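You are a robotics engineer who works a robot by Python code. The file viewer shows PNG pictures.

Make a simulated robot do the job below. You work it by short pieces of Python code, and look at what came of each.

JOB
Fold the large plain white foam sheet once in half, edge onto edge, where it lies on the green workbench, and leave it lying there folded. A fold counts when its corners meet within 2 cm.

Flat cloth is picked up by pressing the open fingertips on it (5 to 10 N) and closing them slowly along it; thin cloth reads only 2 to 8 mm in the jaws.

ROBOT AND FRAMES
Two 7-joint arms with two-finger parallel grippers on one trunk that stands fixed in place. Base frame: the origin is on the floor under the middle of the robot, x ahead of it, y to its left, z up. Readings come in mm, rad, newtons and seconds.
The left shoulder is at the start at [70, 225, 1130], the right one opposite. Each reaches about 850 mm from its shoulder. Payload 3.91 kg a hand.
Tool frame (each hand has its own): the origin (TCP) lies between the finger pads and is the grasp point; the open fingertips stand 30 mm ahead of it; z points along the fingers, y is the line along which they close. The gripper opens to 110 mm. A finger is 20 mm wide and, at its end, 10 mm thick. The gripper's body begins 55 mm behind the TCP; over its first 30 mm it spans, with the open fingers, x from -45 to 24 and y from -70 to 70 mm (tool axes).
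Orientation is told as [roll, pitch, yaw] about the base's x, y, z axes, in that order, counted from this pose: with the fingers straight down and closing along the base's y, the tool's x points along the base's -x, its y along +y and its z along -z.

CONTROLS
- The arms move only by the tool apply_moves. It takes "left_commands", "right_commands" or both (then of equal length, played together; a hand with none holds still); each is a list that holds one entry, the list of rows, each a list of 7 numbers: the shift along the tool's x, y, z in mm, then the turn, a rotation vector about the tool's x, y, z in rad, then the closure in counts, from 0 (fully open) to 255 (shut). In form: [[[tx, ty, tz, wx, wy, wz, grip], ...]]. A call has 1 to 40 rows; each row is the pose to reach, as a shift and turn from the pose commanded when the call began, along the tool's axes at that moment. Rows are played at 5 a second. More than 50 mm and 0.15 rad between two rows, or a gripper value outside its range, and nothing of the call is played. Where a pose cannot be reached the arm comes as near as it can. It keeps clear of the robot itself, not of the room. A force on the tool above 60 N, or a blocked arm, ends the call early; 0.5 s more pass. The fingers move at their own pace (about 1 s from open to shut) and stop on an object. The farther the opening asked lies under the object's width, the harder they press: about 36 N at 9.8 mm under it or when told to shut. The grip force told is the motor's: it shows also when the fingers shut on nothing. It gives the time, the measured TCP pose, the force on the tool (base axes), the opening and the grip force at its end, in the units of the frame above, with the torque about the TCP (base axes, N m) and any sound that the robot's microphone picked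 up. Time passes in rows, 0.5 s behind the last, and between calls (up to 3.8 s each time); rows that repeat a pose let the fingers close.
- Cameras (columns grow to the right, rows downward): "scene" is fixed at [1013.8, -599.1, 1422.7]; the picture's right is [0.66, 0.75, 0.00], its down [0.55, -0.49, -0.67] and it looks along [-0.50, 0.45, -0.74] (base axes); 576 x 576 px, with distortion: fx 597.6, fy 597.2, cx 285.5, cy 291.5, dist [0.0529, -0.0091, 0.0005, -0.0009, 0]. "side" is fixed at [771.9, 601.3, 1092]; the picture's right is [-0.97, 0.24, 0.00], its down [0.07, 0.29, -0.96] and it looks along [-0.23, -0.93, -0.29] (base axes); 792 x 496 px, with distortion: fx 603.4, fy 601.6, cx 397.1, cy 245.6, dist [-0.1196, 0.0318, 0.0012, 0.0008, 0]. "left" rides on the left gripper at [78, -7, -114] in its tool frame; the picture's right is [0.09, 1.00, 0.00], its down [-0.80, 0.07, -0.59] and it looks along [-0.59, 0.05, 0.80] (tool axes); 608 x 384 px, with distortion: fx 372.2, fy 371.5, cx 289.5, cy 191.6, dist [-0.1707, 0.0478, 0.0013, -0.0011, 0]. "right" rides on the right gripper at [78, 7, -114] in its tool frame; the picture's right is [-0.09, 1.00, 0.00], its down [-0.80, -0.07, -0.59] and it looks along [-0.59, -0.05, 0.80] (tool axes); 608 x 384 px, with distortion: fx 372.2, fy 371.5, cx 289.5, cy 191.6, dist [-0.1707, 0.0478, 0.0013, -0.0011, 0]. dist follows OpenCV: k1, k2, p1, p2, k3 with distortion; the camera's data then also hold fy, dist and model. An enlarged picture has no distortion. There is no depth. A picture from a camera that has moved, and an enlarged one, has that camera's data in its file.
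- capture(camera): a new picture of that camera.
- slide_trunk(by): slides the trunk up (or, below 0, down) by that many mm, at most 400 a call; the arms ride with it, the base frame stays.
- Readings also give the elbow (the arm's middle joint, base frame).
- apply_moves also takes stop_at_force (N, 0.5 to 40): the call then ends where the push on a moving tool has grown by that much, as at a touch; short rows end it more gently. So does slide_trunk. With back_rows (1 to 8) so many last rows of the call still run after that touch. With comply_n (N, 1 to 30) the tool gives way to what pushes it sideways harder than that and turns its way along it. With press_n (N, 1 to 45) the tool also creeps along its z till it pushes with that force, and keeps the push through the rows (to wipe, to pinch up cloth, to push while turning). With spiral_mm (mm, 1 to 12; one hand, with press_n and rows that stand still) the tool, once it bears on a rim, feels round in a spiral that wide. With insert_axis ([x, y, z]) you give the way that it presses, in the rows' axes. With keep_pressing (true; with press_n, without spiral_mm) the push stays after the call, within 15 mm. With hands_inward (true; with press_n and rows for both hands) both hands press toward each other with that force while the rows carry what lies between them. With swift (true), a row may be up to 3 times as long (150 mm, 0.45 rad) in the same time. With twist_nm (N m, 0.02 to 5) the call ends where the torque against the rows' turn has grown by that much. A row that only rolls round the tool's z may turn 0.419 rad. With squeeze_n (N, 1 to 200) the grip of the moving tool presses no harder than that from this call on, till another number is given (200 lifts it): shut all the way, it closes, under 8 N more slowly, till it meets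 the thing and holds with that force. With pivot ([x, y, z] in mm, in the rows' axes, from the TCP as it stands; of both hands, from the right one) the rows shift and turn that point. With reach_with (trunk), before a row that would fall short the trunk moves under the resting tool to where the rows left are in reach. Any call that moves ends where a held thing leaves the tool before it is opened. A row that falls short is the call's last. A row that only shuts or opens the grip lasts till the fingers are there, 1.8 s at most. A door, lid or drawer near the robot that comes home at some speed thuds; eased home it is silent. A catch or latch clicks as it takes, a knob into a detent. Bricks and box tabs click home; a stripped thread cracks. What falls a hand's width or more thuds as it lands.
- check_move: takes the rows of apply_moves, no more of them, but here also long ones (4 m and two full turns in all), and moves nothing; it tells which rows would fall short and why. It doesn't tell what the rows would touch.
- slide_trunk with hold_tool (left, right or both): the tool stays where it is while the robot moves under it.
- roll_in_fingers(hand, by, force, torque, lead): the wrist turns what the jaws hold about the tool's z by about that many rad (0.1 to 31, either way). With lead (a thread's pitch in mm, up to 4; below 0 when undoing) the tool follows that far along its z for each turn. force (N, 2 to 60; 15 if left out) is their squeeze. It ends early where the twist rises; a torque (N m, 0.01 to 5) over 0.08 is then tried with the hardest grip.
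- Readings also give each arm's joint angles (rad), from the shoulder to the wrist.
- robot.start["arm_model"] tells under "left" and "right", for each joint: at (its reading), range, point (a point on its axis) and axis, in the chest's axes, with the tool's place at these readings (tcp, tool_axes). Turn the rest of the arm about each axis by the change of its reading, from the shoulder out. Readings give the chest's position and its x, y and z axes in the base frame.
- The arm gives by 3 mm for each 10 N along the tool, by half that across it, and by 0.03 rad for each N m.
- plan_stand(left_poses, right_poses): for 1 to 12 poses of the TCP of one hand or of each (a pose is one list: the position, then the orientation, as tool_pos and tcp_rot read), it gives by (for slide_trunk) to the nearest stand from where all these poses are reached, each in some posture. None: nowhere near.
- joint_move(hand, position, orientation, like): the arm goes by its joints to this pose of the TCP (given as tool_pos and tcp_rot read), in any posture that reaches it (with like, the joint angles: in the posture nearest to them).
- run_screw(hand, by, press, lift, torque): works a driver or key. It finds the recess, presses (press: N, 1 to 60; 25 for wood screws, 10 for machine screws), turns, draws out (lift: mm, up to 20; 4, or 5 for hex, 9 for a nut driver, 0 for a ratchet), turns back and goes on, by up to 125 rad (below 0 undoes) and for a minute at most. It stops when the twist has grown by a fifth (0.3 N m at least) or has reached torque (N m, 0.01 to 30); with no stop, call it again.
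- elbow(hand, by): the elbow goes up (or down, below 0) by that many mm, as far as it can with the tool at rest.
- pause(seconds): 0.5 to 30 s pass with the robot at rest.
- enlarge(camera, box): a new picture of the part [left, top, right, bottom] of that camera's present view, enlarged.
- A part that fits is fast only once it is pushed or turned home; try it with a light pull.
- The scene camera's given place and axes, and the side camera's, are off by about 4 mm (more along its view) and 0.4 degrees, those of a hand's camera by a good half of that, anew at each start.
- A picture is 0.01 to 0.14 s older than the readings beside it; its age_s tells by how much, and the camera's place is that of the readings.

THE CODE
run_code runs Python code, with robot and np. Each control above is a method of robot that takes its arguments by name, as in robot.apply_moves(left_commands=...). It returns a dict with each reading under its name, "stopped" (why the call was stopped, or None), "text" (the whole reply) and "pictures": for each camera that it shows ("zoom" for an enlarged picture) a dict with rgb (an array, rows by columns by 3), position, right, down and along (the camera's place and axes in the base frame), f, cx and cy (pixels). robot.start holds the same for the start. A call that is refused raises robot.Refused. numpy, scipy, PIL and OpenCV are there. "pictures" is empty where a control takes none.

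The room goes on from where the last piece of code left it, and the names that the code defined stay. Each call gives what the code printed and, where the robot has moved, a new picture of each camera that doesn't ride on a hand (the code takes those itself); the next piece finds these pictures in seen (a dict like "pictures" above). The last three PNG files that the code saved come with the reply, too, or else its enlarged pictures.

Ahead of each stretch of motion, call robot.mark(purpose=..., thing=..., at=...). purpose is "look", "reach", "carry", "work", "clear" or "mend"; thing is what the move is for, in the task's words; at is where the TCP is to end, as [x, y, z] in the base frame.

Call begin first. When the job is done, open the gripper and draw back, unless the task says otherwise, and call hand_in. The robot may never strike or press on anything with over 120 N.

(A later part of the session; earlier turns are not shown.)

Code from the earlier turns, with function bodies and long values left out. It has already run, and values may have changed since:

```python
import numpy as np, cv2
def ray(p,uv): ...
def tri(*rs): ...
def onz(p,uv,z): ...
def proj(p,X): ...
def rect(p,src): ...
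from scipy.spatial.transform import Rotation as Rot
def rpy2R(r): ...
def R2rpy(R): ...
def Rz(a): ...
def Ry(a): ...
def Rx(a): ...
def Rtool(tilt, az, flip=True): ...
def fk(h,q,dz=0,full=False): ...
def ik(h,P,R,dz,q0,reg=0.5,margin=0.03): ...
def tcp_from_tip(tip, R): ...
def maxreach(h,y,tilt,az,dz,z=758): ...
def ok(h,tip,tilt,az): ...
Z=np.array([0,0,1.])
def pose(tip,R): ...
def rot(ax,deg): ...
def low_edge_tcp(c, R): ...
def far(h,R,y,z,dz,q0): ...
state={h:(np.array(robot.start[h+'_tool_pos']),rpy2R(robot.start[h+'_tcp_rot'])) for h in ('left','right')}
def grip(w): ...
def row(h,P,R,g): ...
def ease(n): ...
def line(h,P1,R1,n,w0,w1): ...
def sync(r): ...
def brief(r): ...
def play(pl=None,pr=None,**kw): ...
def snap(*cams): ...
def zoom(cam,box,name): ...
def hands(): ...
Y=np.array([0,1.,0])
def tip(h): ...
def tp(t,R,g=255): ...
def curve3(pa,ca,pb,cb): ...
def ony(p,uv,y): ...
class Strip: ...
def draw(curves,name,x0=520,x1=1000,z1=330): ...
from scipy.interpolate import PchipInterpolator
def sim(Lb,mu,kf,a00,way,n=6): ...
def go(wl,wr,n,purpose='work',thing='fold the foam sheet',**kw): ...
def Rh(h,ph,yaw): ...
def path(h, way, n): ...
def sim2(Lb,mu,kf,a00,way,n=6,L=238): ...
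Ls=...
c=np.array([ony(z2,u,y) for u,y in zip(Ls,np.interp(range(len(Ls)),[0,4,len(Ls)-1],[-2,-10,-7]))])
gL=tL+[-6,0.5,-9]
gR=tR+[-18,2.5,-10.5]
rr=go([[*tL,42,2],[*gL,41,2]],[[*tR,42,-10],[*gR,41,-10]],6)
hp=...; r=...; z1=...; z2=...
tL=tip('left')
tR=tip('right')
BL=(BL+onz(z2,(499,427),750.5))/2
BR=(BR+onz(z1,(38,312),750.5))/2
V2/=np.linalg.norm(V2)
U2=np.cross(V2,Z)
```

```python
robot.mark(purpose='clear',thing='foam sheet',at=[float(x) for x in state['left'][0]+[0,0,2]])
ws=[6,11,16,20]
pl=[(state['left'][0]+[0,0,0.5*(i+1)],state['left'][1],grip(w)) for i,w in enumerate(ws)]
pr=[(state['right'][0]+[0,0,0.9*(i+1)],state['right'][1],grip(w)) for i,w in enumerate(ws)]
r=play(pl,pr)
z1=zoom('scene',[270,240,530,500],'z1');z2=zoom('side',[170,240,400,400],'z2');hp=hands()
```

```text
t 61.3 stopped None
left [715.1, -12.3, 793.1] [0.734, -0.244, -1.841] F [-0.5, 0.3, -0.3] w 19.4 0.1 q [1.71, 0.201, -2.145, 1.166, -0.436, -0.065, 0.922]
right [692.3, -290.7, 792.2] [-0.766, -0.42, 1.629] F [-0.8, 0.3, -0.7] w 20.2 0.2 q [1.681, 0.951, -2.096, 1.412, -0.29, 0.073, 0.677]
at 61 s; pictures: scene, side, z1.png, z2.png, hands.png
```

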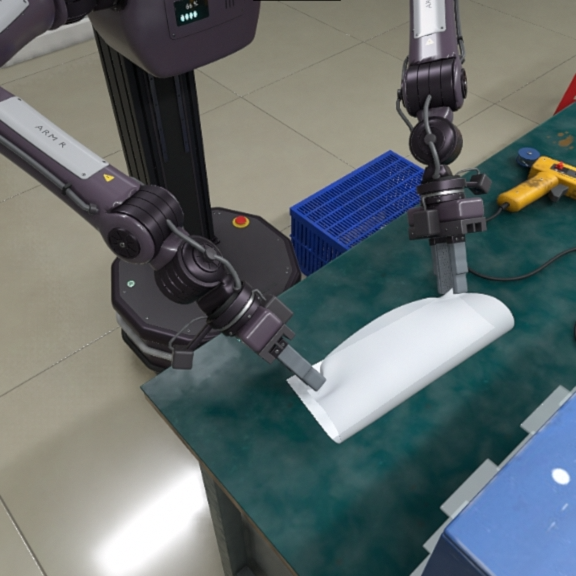

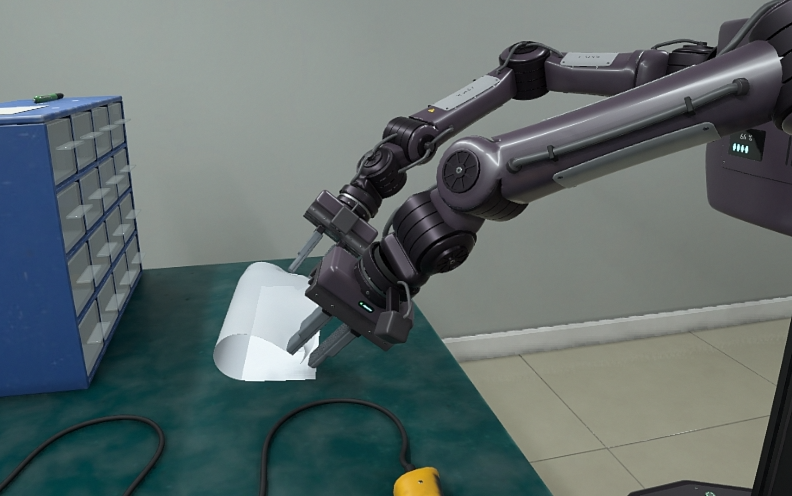

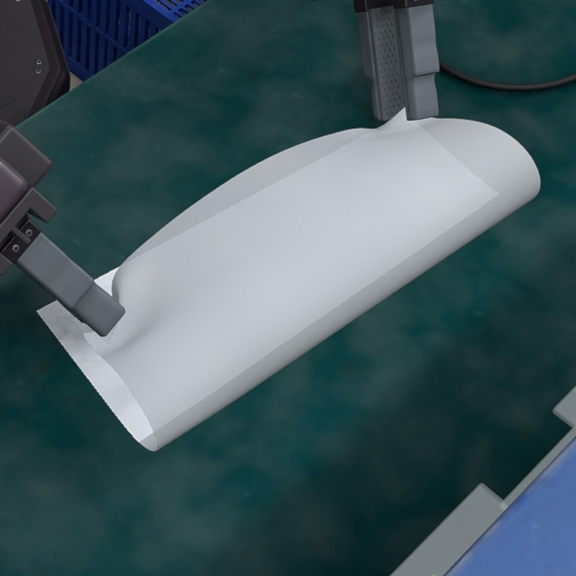

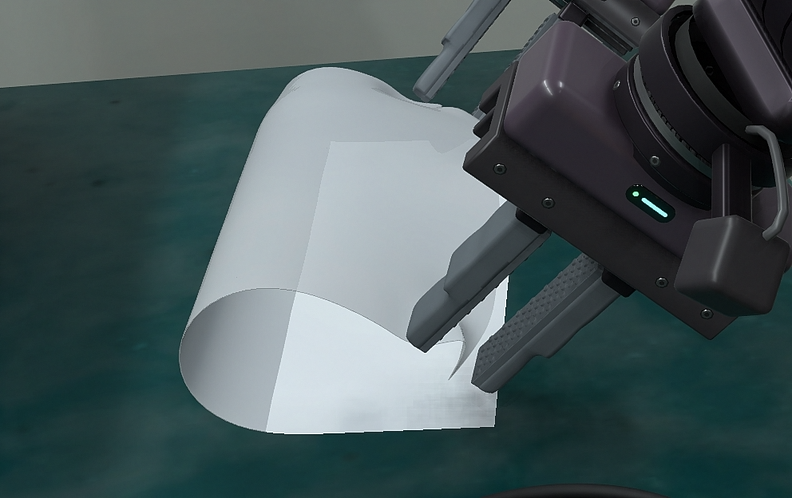

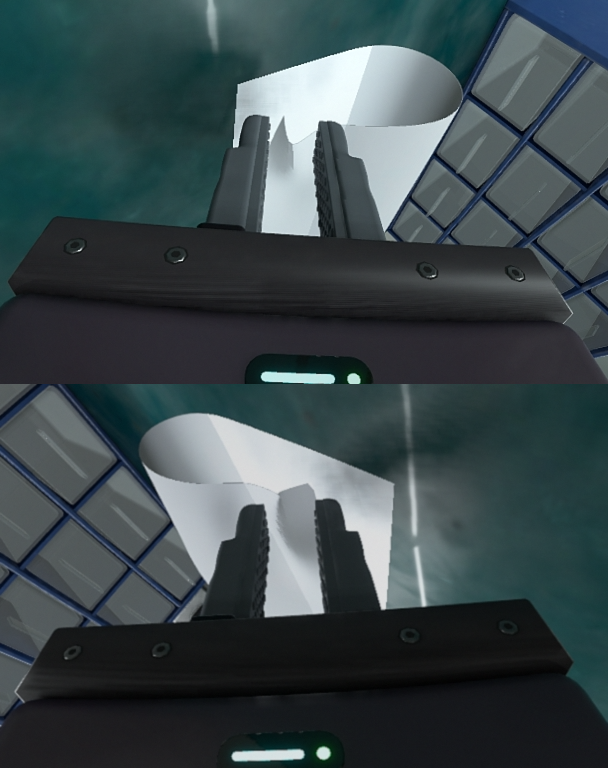

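```python
sync(r);tL=tip('left');tR=tip('right');print(tL,tR)
BL=(onz(hp['left'],(238,84),751)+onz(z2,(495,427),750.5))/2
BR=(onz(hp['right'],(394,100),750.5)+onz(z1,(37,311),750.5))/2
V2=(BL-BR)*[1,1,0];V2/=np.linalg.norm(V2);U2=np.cross(V2,Z);print(BL,BR,U2)
print('left top corner',tri(ray(z2,(448,381)),ray(hp['left'],(284,115))),'crease',tri(ray(z2,(463,342)),ray(hp['left'],(294,144)),ray(z1,(405,107))))
Ls=[(495,427),(380,431),(300,434),(266,432),(225,420),(195,397),(179,357),(188,322),(215,298),(260,288),(300,292),(350,311),(405,340),(435,343),(463,342),(448,381)]
c=np.array([ony(z2,u,y) for u,y in zip(Ls,np.interp(range(len(Ls)),[0,5,len(Ls)-1],[-2,-15,-7]))]);print(c)
print('arc',np.cumsum(np.linalg.norm(np.diff(c,axis=0),axis=1)))
z3=zoom('side',[270,320,340,390],'z3');zl=zoom('left',[220,70,370,220],'zl');zr=zoom('right',[210,60,410,230],'zr')
```

```text
[733.03 -22.85 771.48] [ 712.55 -280.69  772.46]
[719.44  -1.13 750.75] [ 673.96 -298.75  750.5 ] [ 0.99 -0.15  0.  ]
left top corner (array([734.13, -16.03, 764.  ]), [np.float64(0.09979535145523276), np.float64(0.0997953514550944)]) crease (array([728.84, -20.54, 776.65]), [np.float64(1.280488759846847), np.float64(0.7671532526807717), np.float64(0.7436833046502423)])
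[[718.86  -2.   750.64]
 [760.18  -4.6  753.16]
 [788.41  -7.2  754.34]
 [800.26  -9.8  755.32]
 [814.19 -12.4  760.62]
 [823.9  -15.   769.74]
 [827.9  -14.2  786.54]
 [823.63 -13.4  800.11]
 [813.72 -12.6  808.64]
 [798.17 -11.8  811.11]
 [784.61 -11.   808.39]
 [767.8  -10.2  799.39]
 [749.14  -9.4  786.03]
 [738.55  -8.6  783.94]
 [728.53  -7.8  783.52]
 [734.71  -7.   768.9 ]]
arc [ 41.49  69.85  82.03  97.15 110.73 128.02 142.26 155.36 171.13 184.99
 204.07 227.03 237.85 247.91 263.8 ]
at 61 s; pictures: z3.png, zl.png, zr.png
```

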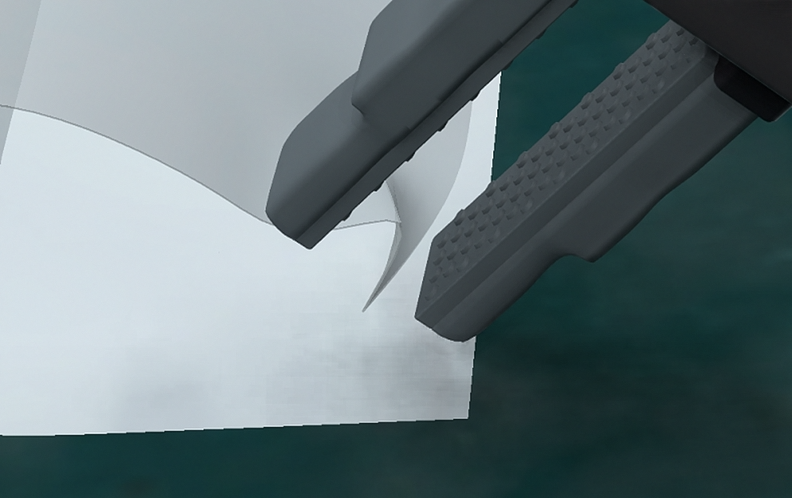

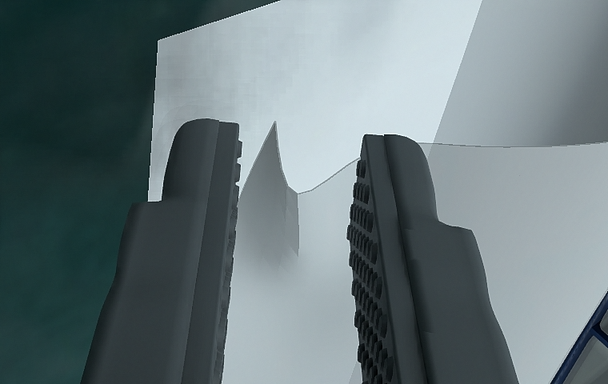

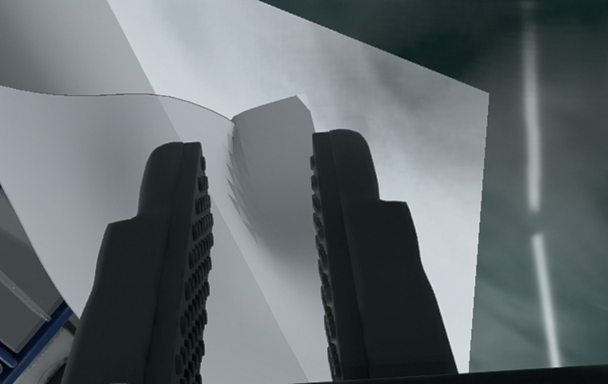

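```python
robot.mark(purpose='mend',thing='hold the left corner of the foam sheet',at=[float(x) for x in state['left'][0]])
P,R=state['left']
r=play([(P+[-0.5*i,0,0.3*i],R,grip(w)) for i,w in enumerate([13,6,0,0])],None)
z3=zoom('side',[200,300,340,400],'z3');zl=zoom('left',[200,30,470,240],'zl');z1=zoom('scene',[400,250,530,380],'z1')
```

```text
t 64.6 stopped None
left [712.6, -11.1, 795.0] [0.736, -0.245, -1.841] F [-0.4, -0.7, -0.4] w 1.5 36.1 q [1.712, 0.208, -2.142, 1.178, -0.438, -0.072, 0.922]
right [692.4, -290.6, 792.2] [-0.766, -0.42, 1.629] F [-0.6, -0.1, -0.1] w 20.2 0.0 q [1.681, 0.951, -2.096, 1.412, -0.29, 0.073, 0.677]
at 65 s; pictures: scene, side, z3.png, zl.png, z1.png
```

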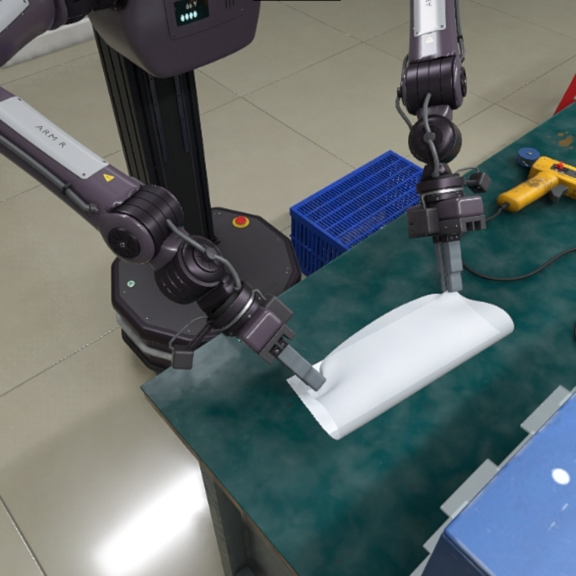

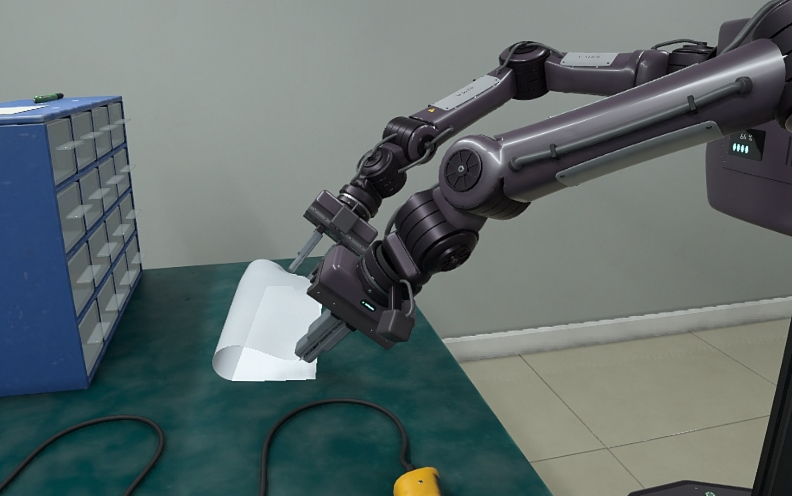

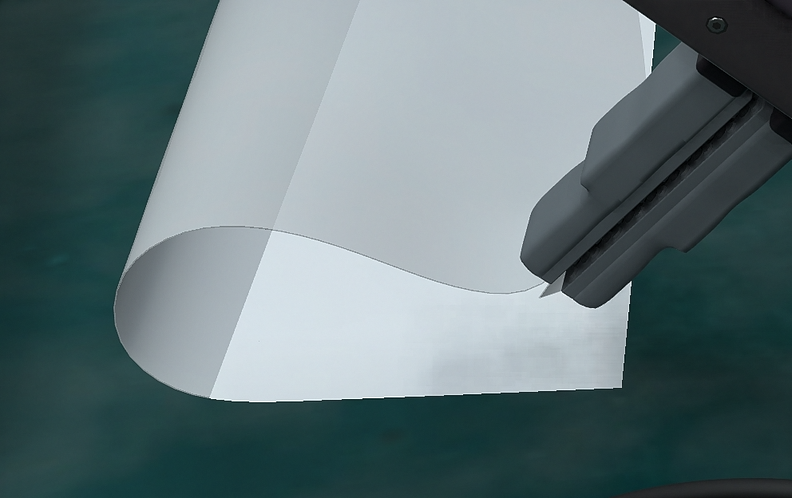

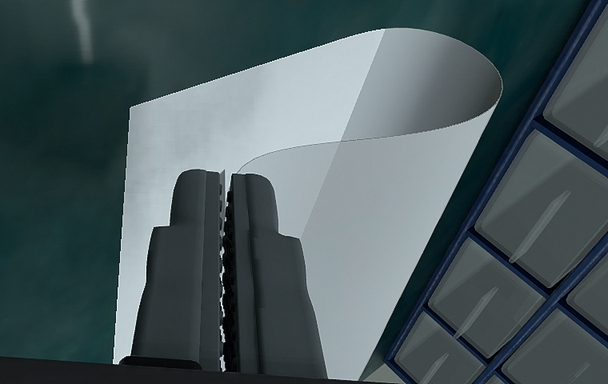

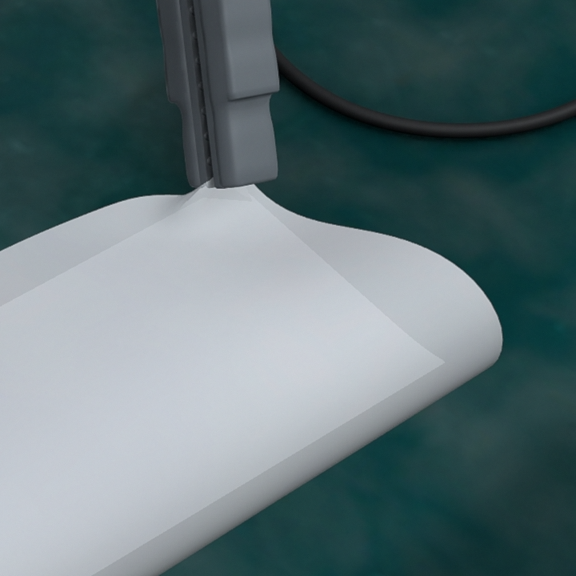

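```python
sync(r);tL=tip('left');print(tL)
Ls=[(548,282),(525,290),(500,293),(470,291),(440,283),(395,268),(350,252),(310,239),(271,229),(235,226),(200,229),(165,241),(138,261),(120,287),(114,312),(122,345),(145,372),(178,390),(211,398),(260,402),(400,397),(622,388)]
c1=curve3(z1,[(254,188),(275,204),(310,221),(370,232),(430,252),(480,293)],z3,Ls[:15]);print(c1)
c2=curve3(zl,[(243,168),(270,153),(310,146),(345,142),(420,134),(470,121)],z3,Ls[:15]);print(c2)
BL=tri(ray(z3,(622,388)),ray(zl,(130,108)));print(BL,onz(z3,(622,388),750.5),onz(zl,(130,108),750.5))
print('lift-off',tri(ray(z3,(211,398)),ray(zl,(386,29)),ray(z1,(444,362))))
print('flap tip',tri(ray(z3,(540,297)),ray(zl,(225,170))))
ys=np.interp(range(len(Ls)),[0,4,10,14,18,21],[-17,-19,-20,-18,-13,-2])
c=np.array([ony(z3,u,y) for u,y in zip(Ls,ys)]);arc=np.linalg.norm(np.diff(c,axis=0),axis=1);print(c[:4],arc.sum(),arc[2:].sum())
```

```text
[730.57 -21.67 773.43]
[[736.82 -17.84 770.8 ]
 [745.69 -18.   770.34]
 [759.68 -19.28 774.59]
 [779.34 -18.31 785.28]
 [799.84 -18.48 793.35]
 [819.29 -18.75 790.9 ]]
[[742.73 -20.72 768.72]
 [748.95 -16.55 771.75]
 [759.8  -17.27 775.64]
 [768.55 -17.4  780.07]
 [788.48 -18.43 789.67]
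 [810.13 -23.37 791.97]]
(array([719.38,   0.17, 752.43]), [np.float64(0.47805490392980327), np.float64(0.47805490392979794)]) [718.91  -2.39 750.5 ] [720.98  -2.33 750.5 ]
lift-off (array([813.81, -16.68, 752.4 ]), [np.float64(2.9106052569159835), np.float64(0.5604138809742099), np.float64(2.800244596281841)])
flap tip (array([735.73, -16.54, 769.06]), [np.float64(0.3245779742671384), np.float64(0.32457797426694124)])
[[733.6  -17.   772.09]
 [738.94 -17.5  770.43]
 [744.66 -18.   770.12]
 [751.44 -18.5  771.23]] 235.16962752863753 223.8056189967667
at 65 s; pictures: none, as the robot has not moved
```

```python
BL=np.array([719.5,-1.3,750.5])
P,R=state['left']
Rn=Rz(-8)@rot(U2,14.5)@R;print(Rn[:,0],Rn[:,2])
gL=BL+30*U2-7*V2;gL[2]=763;print(gL)
rv=Rot.from_matrix(Rn@R.T).as_rotvec()
pl=[tp(tL+(gL-tL)*np.array([s,s,s*s]),Rot.from_rotvec(rv*s).as_matrix()@R) for s in ease(6)]
c=robot.check_move(left_commands=[[row('left',*p) for p in pl]])['text'];print(c)
pts=np.array([pl[-1][0]+Rn@[x,y,z] for x in (-45,24) for y in (-65,65) for z in (-55,-85)]);print(pts[pts[:,2].argmin()])
if 'every row' in c:
    robot.mark(purpose='work',thing='lay the left corners of the foam sheet together',at=[float(x) for x in pl[-1][0]])
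    r=play(pl,None);sync(r)
    z3=zoom('side',[200,300,340,400],'z3');zl=zoom('left',[200,30,470,240],'zl');z1=zoom('scene',[270,240,530,500],'z1')
```

```text
[0.4  0.92 0.01] [ 0.6  -0.25 -0.76]
[748.1  -12.75 763.  ]
every row is in reach
[634.16 -12.87 785.18]
t 66.1 stopped None
left [729.4, -4.3, 786.5] [0.706, 0.004, -1.981] F [-0.2, -0.7, 0.4] w 1.5 35.2 q [1.686, 0.112, -2.149, 1.025, -0.546, -0.04, 0.658]
right [691.5, -289.4, 793.8] [-0.766, -0.42, 1.629] F [0.2, 1.5, 0.7] w 20.2 0.1 q [1.702, 0.941, -2.136, 1.412, -0.267, 0.075, 0.698]
at 66 s; pictures: scene, side, z3.png, zl.png, z1.png
```

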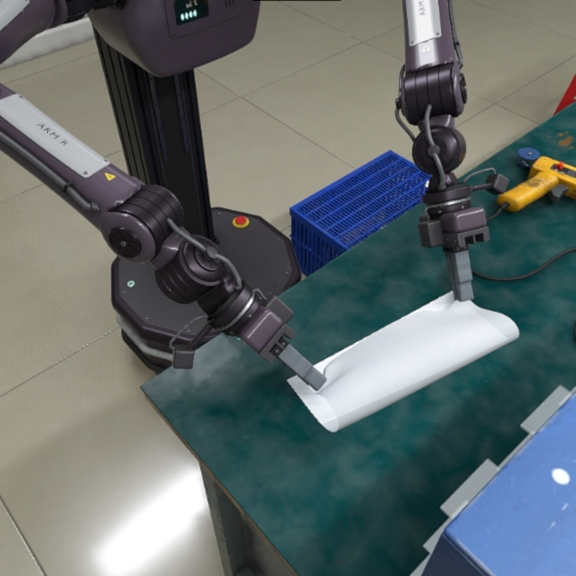

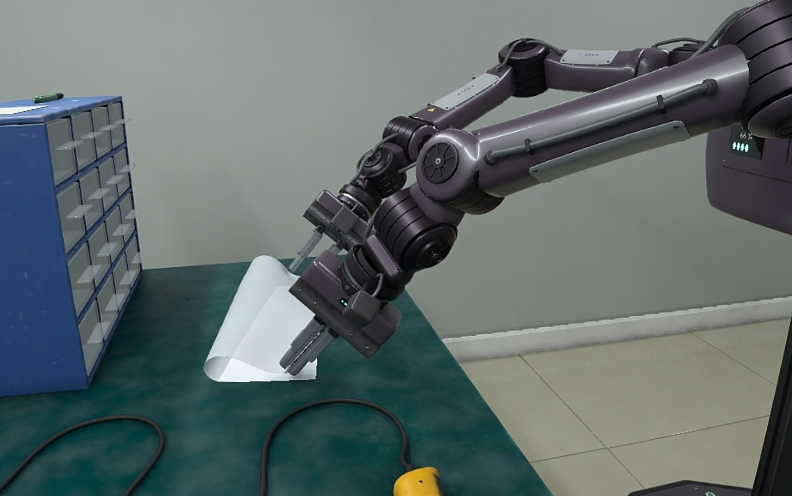

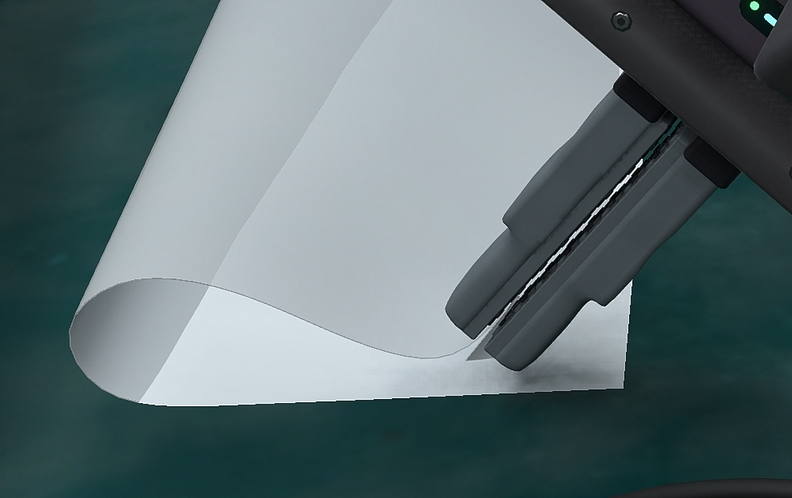

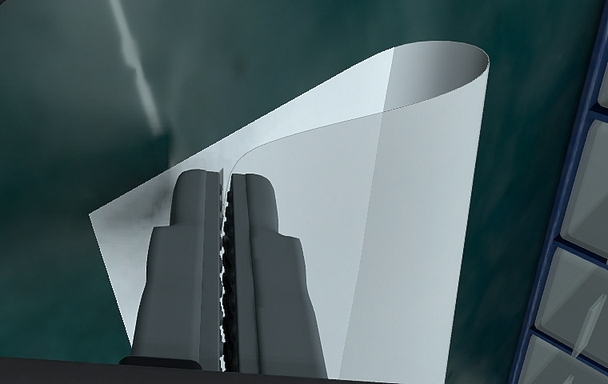

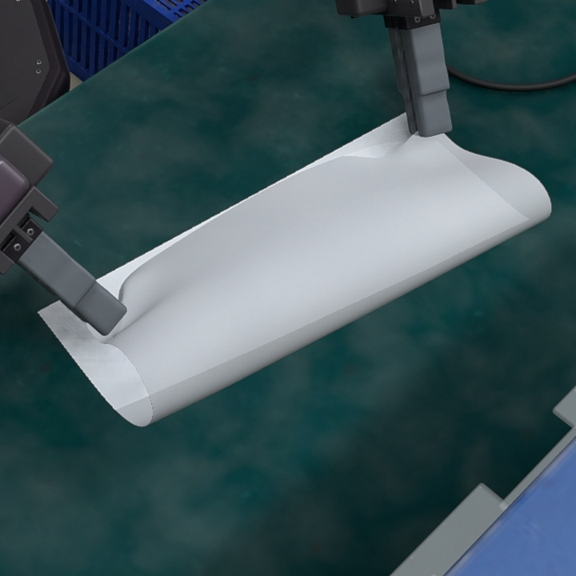

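```python
tL=tip('left');print(tL)
Ls=[(478,340),(460,351),(430,358),(400,354),(350,337),(300,317),(250,297),(210,285),(160,278),(120,284),(85,305),(69,338)]
c2=curve3(zl,[(237,162),(260,146),(300,132),(350,120),(420,104),(470,85)],z3,Ls)
BL=(onz(z3,(624,388),750.7)+onz(zl,(89,214),750.7))/2;B2=(onz(z3,(200,405),750.7)+onz(zl,(340,73),750.7))/2
print(BL,onz(z3,(624,388),750.7),onz(zl,(89,214),750.7),B2)
print([[round(float((p-BL)@U2),1),round(float((p-BL)@V2),1),round(float(p[2]),1)] for p in c2])
c1=curve3(z1,[(447,137),(460,148),(490,157),(520,170),(545,192)],z3,Ls)
print([[round(float((p-BL)@U2),1),round(float((p-BL)@V2),1),round(float(p[2]),1)] for p in c1])
print('tip',(tL-BL)@U2,(tL-BL)@V2,'BR',onz(z1,(38,312),750.5))
```

```text
[747.29 -11.98 763.67]
[719.4   -1.35 750.7 ] [718.49  -1.93 750.7 ] [720.31  -0.77 750.7 ] [811.17 -16.08 750.7 ]
[[38.8, 0.8, 762.2], [46.3, 2.0, 762.9], [56.4, 3.0, 767.3], [68.7, 3.0, 773.4], [87.0, 2.2, 781.7], [110.1, -2.0, 781.9]]
[[39.3, -1.0, 761.2], [51.5, -1.6, 762.3], [73.2, -0.3, 773.7], [95.4, -0.1, 782.8], [115.2, 1.6, 780.4]]
tip 29.169069633395427 -6.295343446159445 BR [ 676.52 -298.16  750.5 ]
at 66 s; pictures: none, as the robot has not moved
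```

```python
P,R=state['left']
robot.mark(purpose='work',thing='hold the left corners of the foam sheet down',at=[float(x) for x in P+[0,0,-6]])
try:
    r=play([(P+[0,0,dz],R,255) for dz in (-2,-3.5,-3.5,-3.5)],None,press_n=7,keep_pressing=True,insert_axis=[float(x) for x in R.T@[0,0,-1]])
    print(r['text']);sync(r);print(tip('left'))
except robot.Refused as e: print('refused',e)
z3=zoom('side',[200,300,340,400],'z3');zr=zoom('right',[130,10,440,240],'zr')
```

```text
t 67.2 stopped None
left [731.3, -4.0, 781.7] [0.716, 0.006, -1.979] F [-1.6, 0.0, 8.2] w 1.5 36.0 q [1.669, 0.108, -2.149, 1.012, -0.531, -0.049, 0.653]
right [693.3, -289.4, 792.6] [-0.768, -0.42, 1.629] F [-0.2, -0.3, -0.2] w 20.2 0.1 q [1.7, 0.937, -2.136, 1.408, -0.267, 0.077, 0.698]
t: 67.2
left_tool_pos: [731.3, -4.0, 781.7]
left_tcp_rot: [0.716, 0.006, -1.979]
left_ft_force: [-1.6, 0.0, 8.2]
left_mean force: [-0.65, 0.25, 8.54]
left_still pressing with: 7
left_torque: [-0.12, -0.02, -0.02]
left_gripper_width: 1.5
left_grip_force: 36.0
left_joint angles: [1.669, 0.108, -2.149, 1.012, -0.531, -0.049, 0.653]
left_elbow: [369.4, 240.9, 1094.3]
right_tool_pos: [693.3, -289.4, 792.6]
right_tcp_rot: [-0.768, -0.42, 1.629]
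right_ft_force: [-0.2, -0.3, -0.2]
right_mean force: [-0.07, -0.19, -0.16]
right_torque: [0.02, 0.01, -0.03]
right_gripper_width: 20.2
right_grip_force: 0.1
right_joint angles: [1.7, 0.937, -2.136, 1.408, -0.267, 0.077, 0.698]
right_elbow: [258.3, -457.7, 1089.3]
left joints allow a turn about the tool's z of: [4.014, -4.538]
trunk travel left (down, up): [-565.0, 375.0]
chest position: [4.1, -0.8, 1072.4]
chest axes: [[1.0, 0.0001, -0.0037], [-0.0001, 1.0, 0.0013], [0.0037, -0.0013, 1.0]]
[749.43 -11.69 759.07]
at 67 s; pictures: scene, side, z3.png, zr.png
```

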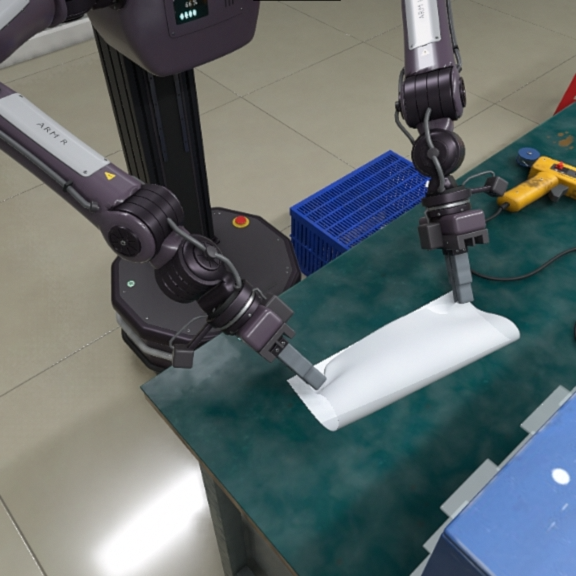

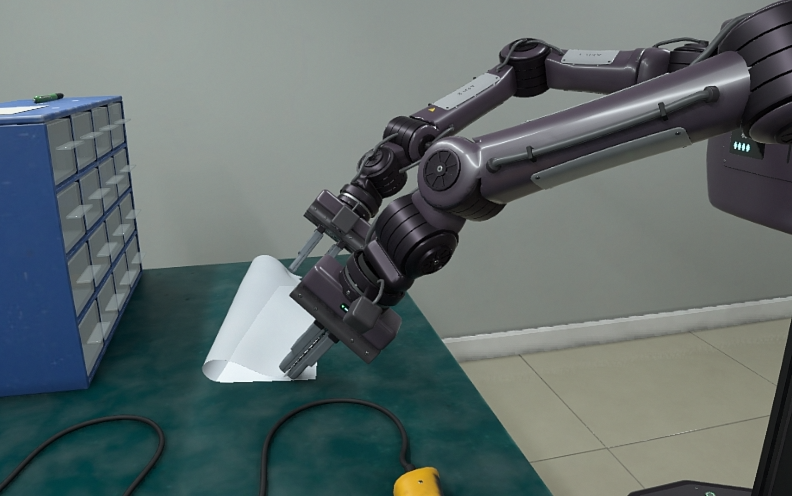

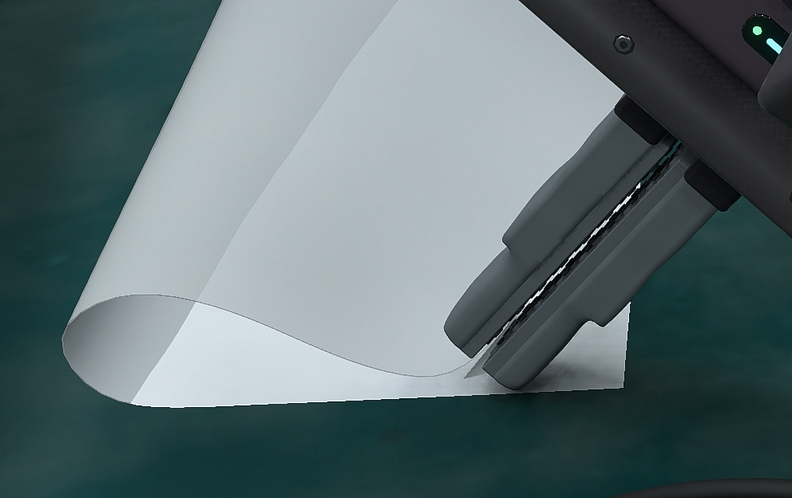

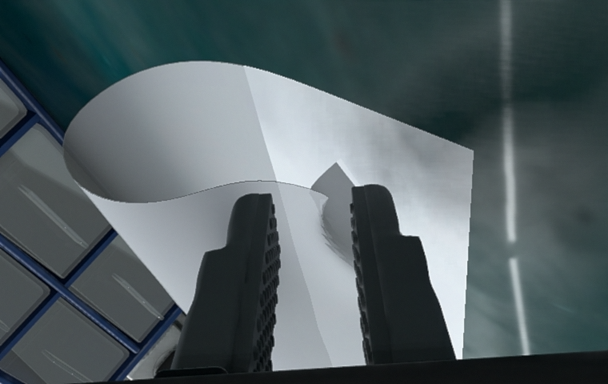

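```python
def Rcr(lean,az): return Rz(az)@rot(Y,-lean)@np.column_stack([[0,-1,0],[-1,0,0],[0,0,-1]])
def mv(h,way,R1,n,w0,w1=None,purpose=None,thing=None,**kw):
    # smooth path of the tip through the waypoints, turning to R1 on the way
    w1=w0 if w1 is None else w1
    P,R=state[h];way=np.array([P+30*R[:,2]]+list(way),float)
    d=np.r_[0,np.cumsum(np.linalg.norm(np.diff(way,axis=0),axis=1)+1e-3)];f=PchipInterpolator(d/d[-1],way)
    rv=Rot.from_matrix(R1@R.T).as_rotvec()
    p=[tp(f(s),Rot.from_rotvec(rv*s).as_matrix()@R,grip(w0+(w1-w0)*min(1,s*1.6))) for s in ease(n)]
    c=robot.check_move(**{h+'_commands':[[row(h,*x) for x in p]]})['text']
    if 'every row' not in c: print(c);return None
    if purpose: robot.mark(purpose=purpose,thing=thing,at=[float(x) for x in p[-1][0]])
    return play(p,None,**kw) if h=='left' else play(None,p,**kw)
P,R=state['right'];tR=tip('right')
Rm=Rot.from_rotvec(Rot.from_matrix(Rcr(42,-4)@R.T).as_rotvec()*0.5).as_matrix()@R
r=mv('right',[tR+[-3,0,35],tR+[3,12,95]],Rm,9,20,purpose='reach',thing='fold of the foam sheet');sync(r)
z1=zoom('scene',[270,220,540,490],'z1');z2=zoom('side',[170,200,400,400],'z2');hp=hands()
```

```text
t 69.5 stopped None
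left [731.3, -4.2, 781.8] [0.713, 0.005, -1.977] F [-0.6, 1.0, 5.3] w 1.5 36.1 q [1.677, 0.11, -2.145, 1.019, -0.541, -0.051, 0.654]
right [694.8, -271.5, 890.4] [-0.746, -0.206, 1.569] F [0.2, 0.4, -0.1] w 20.2 0.1 q [1.974, 0.867, -2.124, 1.52, -0.644, -0.072, 0.766]
at 69 s; pictures: scene, side, z1.png, z2.png, hands.png
```

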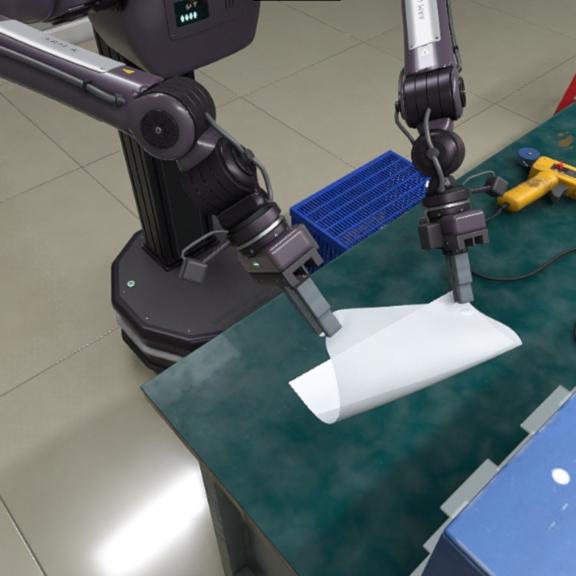

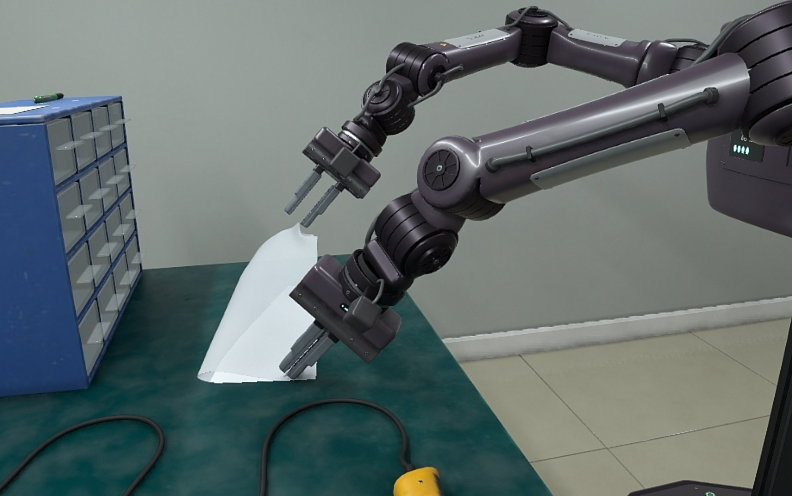

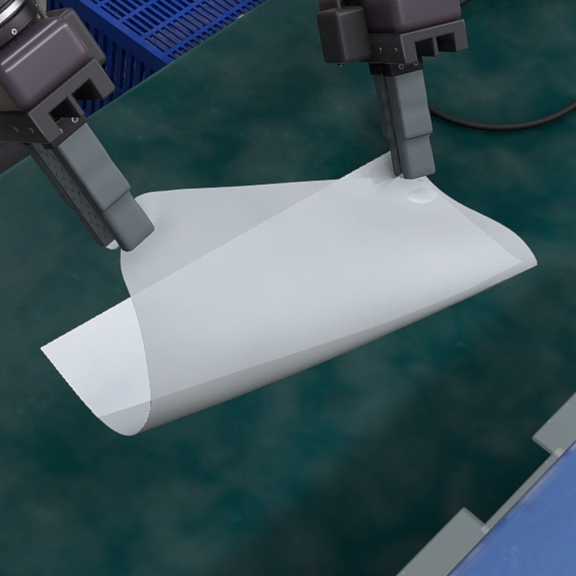

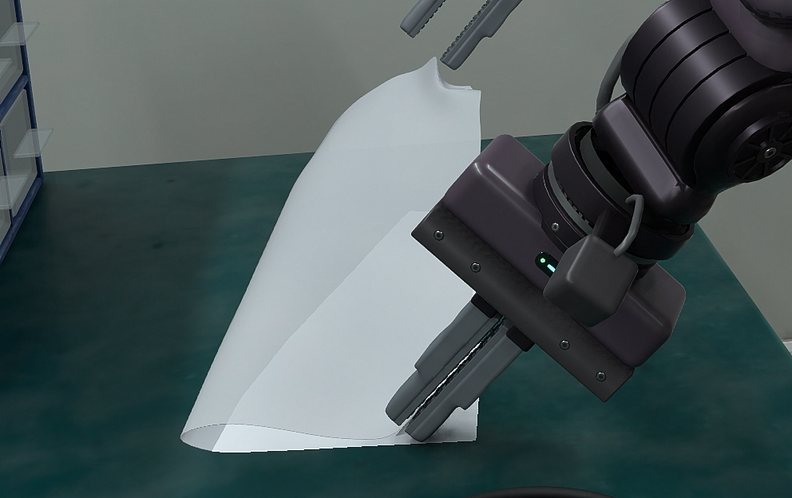

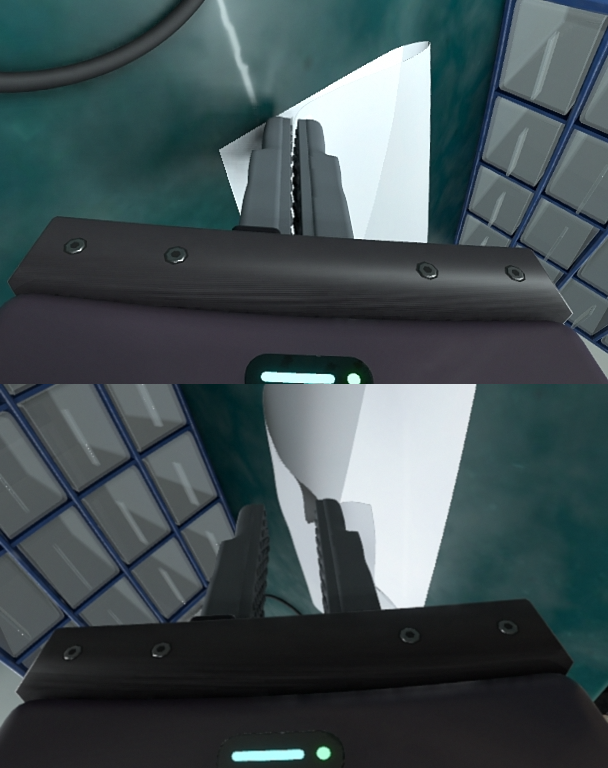

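```python
print('BR',onz(z1,(40,348),750.5),'BL',onz(z2,(476,440),750.7),onz(hp['left'],(219,150),750.7))
print('left end of fold',tri(ray(z1,(537,265)),ray(z2,(180,437)),ray(hp['left'],(430,42))))
BL=(onz(z2,(476,440),750.7)+onz(hp['left'],(219,150),750.7))/2;BR=onz(z1,(40,348),750.5)+[-1.5,0,0]
V2=(BL-BR)*[1,1,0];V2/=np.linalg.norm(V2);U2=np.cross(V2,Z);print(BL,BR,U2)
def sheet(u,v,z): p=BL+u*U2+v*V2;return np.array([p[0],p[1],z])
LEAN=46;RC=Rcr(LEAN,0)
# tip centre relative to the lowest finger edge
off=np.array([9.5*np.cos(np.radians(LEAN)),0,9.5*np.sin(np.radians(LEAN))]);print(off)
for v in (-85,-150,-285):
    p=tp(sheet(126,v,752)+off,RC)
    print(v,p[0],robot.check_move(right_commands=[[row('right',*tp([770,-170,870],RC)),row('right',*p)]])['text'])
```

```text
BR [ 680.54 -299.3   750.5 ] BL [718.41  -2.89 750.7 ] [718.61  -0.18 750.7 ]
left end of fold (array([850.17, -19.23, 760.53]), [np.float64(1.1431390098299752), np.float64(1.6531379689534895), np.float64(0.9597235049674189)])
[718.51  -1.54 750.7 ] [ 679.04 -299.3   750.5 ] [ 0.99 -0.13  0.  ]
[6.6  0.   6.83]
-85 [ 817.27 -102.36  779.67] every row is in reach
-150 [ 808.73 -166.79  779.67] every row is in reach
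-285 [ 790.99 -300.62  779.67] every row is in reach
at 69 s; pictures: scene, side
```

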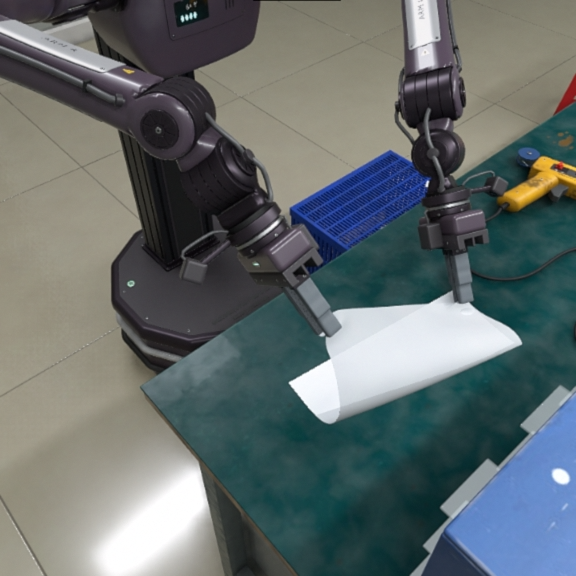

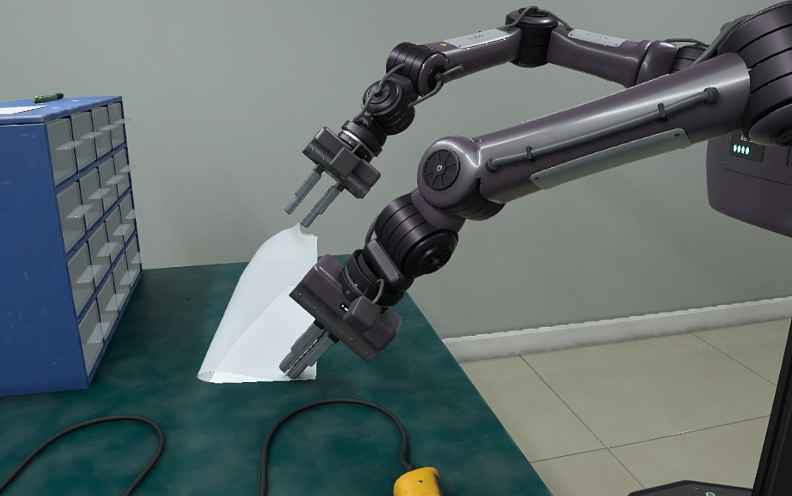

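```python
tR=tip('right')
hov=sheet(96,-85,822)+off
rr=mv('right',[tR+[10,12,16],[775,-165,880],hov],RC,11,20,0,purpose='reach',thing='fold of the foam sheet')
if rr:
    r=rr;z1=zoom('scene',[270,220,540,490],'z1');z2=zoom('side',[170,200,400,400],'z2');hp=hands()
```

```text
t 72.7 stopped None
left [731.4, -4.1, 781.7] [0.717, 0.003, -1.979] F [-1.8, -0.1, 7.3] w 1.5 36.4 q [1.677, 0.112, -2.14, 1.021, -0.541, -0.051, 0.653]
right [789.0, -100.9, 847.4] [-0.802, 0.002, 1.569] F [0.0, 0.9, 0.1] w 0.0 25.0 q [1.74, 0.159, -2.103, 0.897, -0.712, -0.157, 0.846]
at 73 s; pictures: scene, side, z1.png, z2.png, hands.png
```

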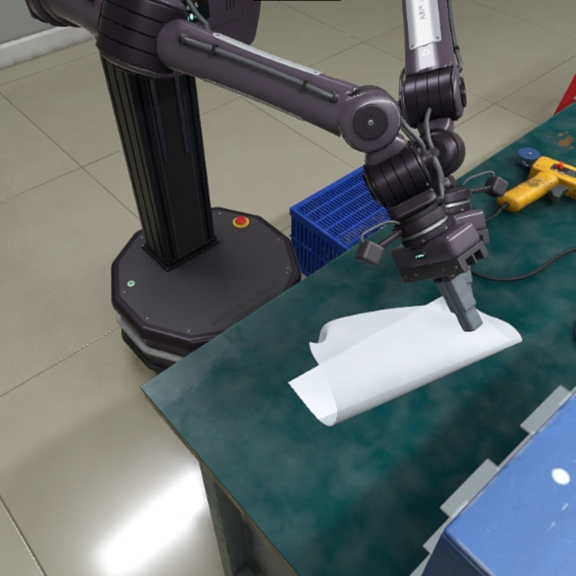

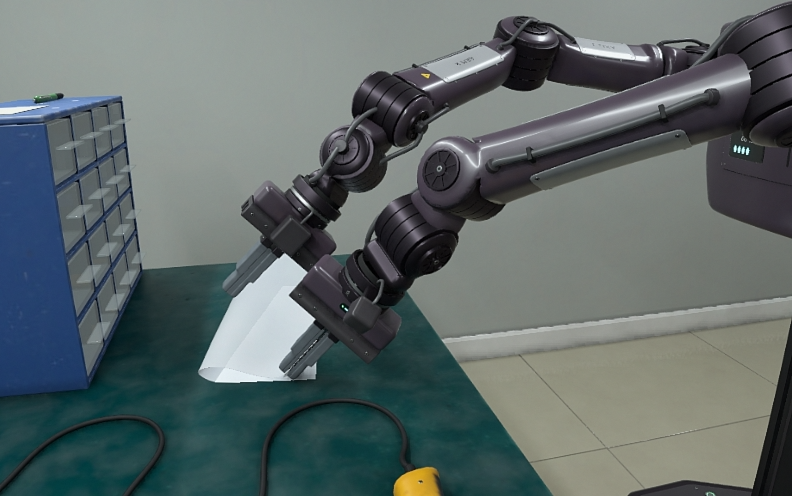

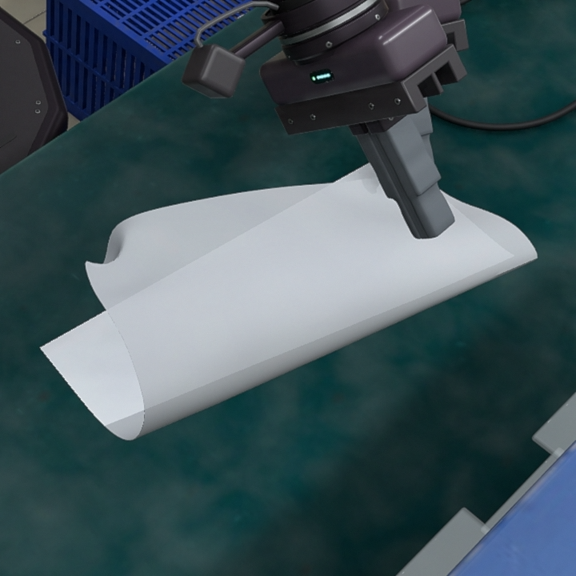

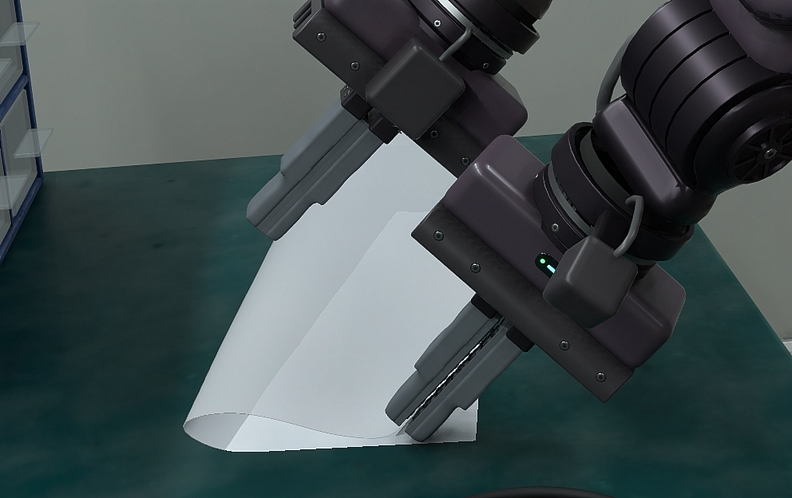

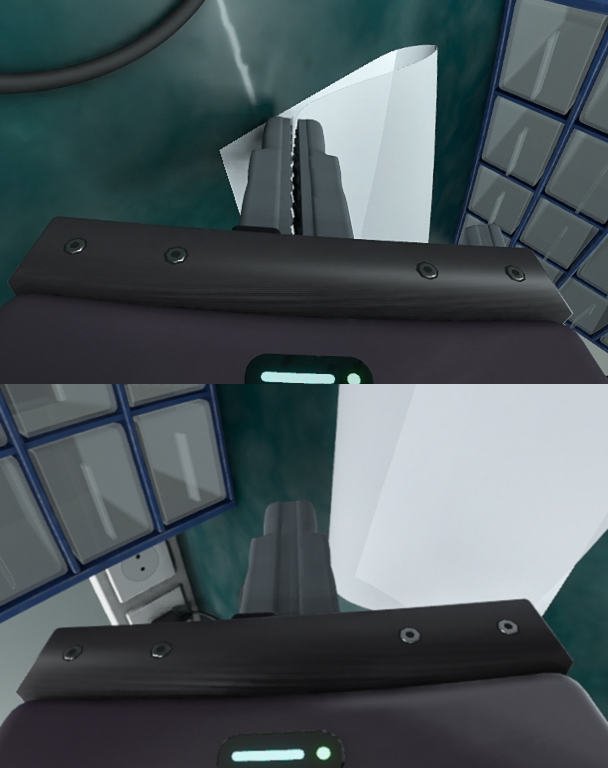

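```python
rr=mv('right',[sheet(96,-85,785)+off,sheet(104,-85,764)+off,sheet(125,-85,757)+off],RC,11,0,purpose='work',thing='crease the fold of the foam sheet')
if rr:
    r=rr;z1=zoom('scene',[270,220,540,490],'z1');z2=zoom('side',[170,240,400,400],'z2');hp=hands()
```

```text
t 76.0 stopped None
left [731.3, -4.1, 781.7] [0.717, 0.007, -1.976] F [-0.6, -0.3, 6.9] w 1.5 36.3 q [1.679, 0.112, -2.14, 1.023, -0.543, -0.054, 0.653]
right [817.1, -101.7, 783.4] [-0.802, 0.002, 1.571] F [0.8, -0.5, 0.1] w 0.0 26.1 q [1.538, 0.009, -2.115, 0.525, -0.606, -0.072, 0.73]
at 76 s; pictures: scene, side, z1.png, z2.png, hands.png
```

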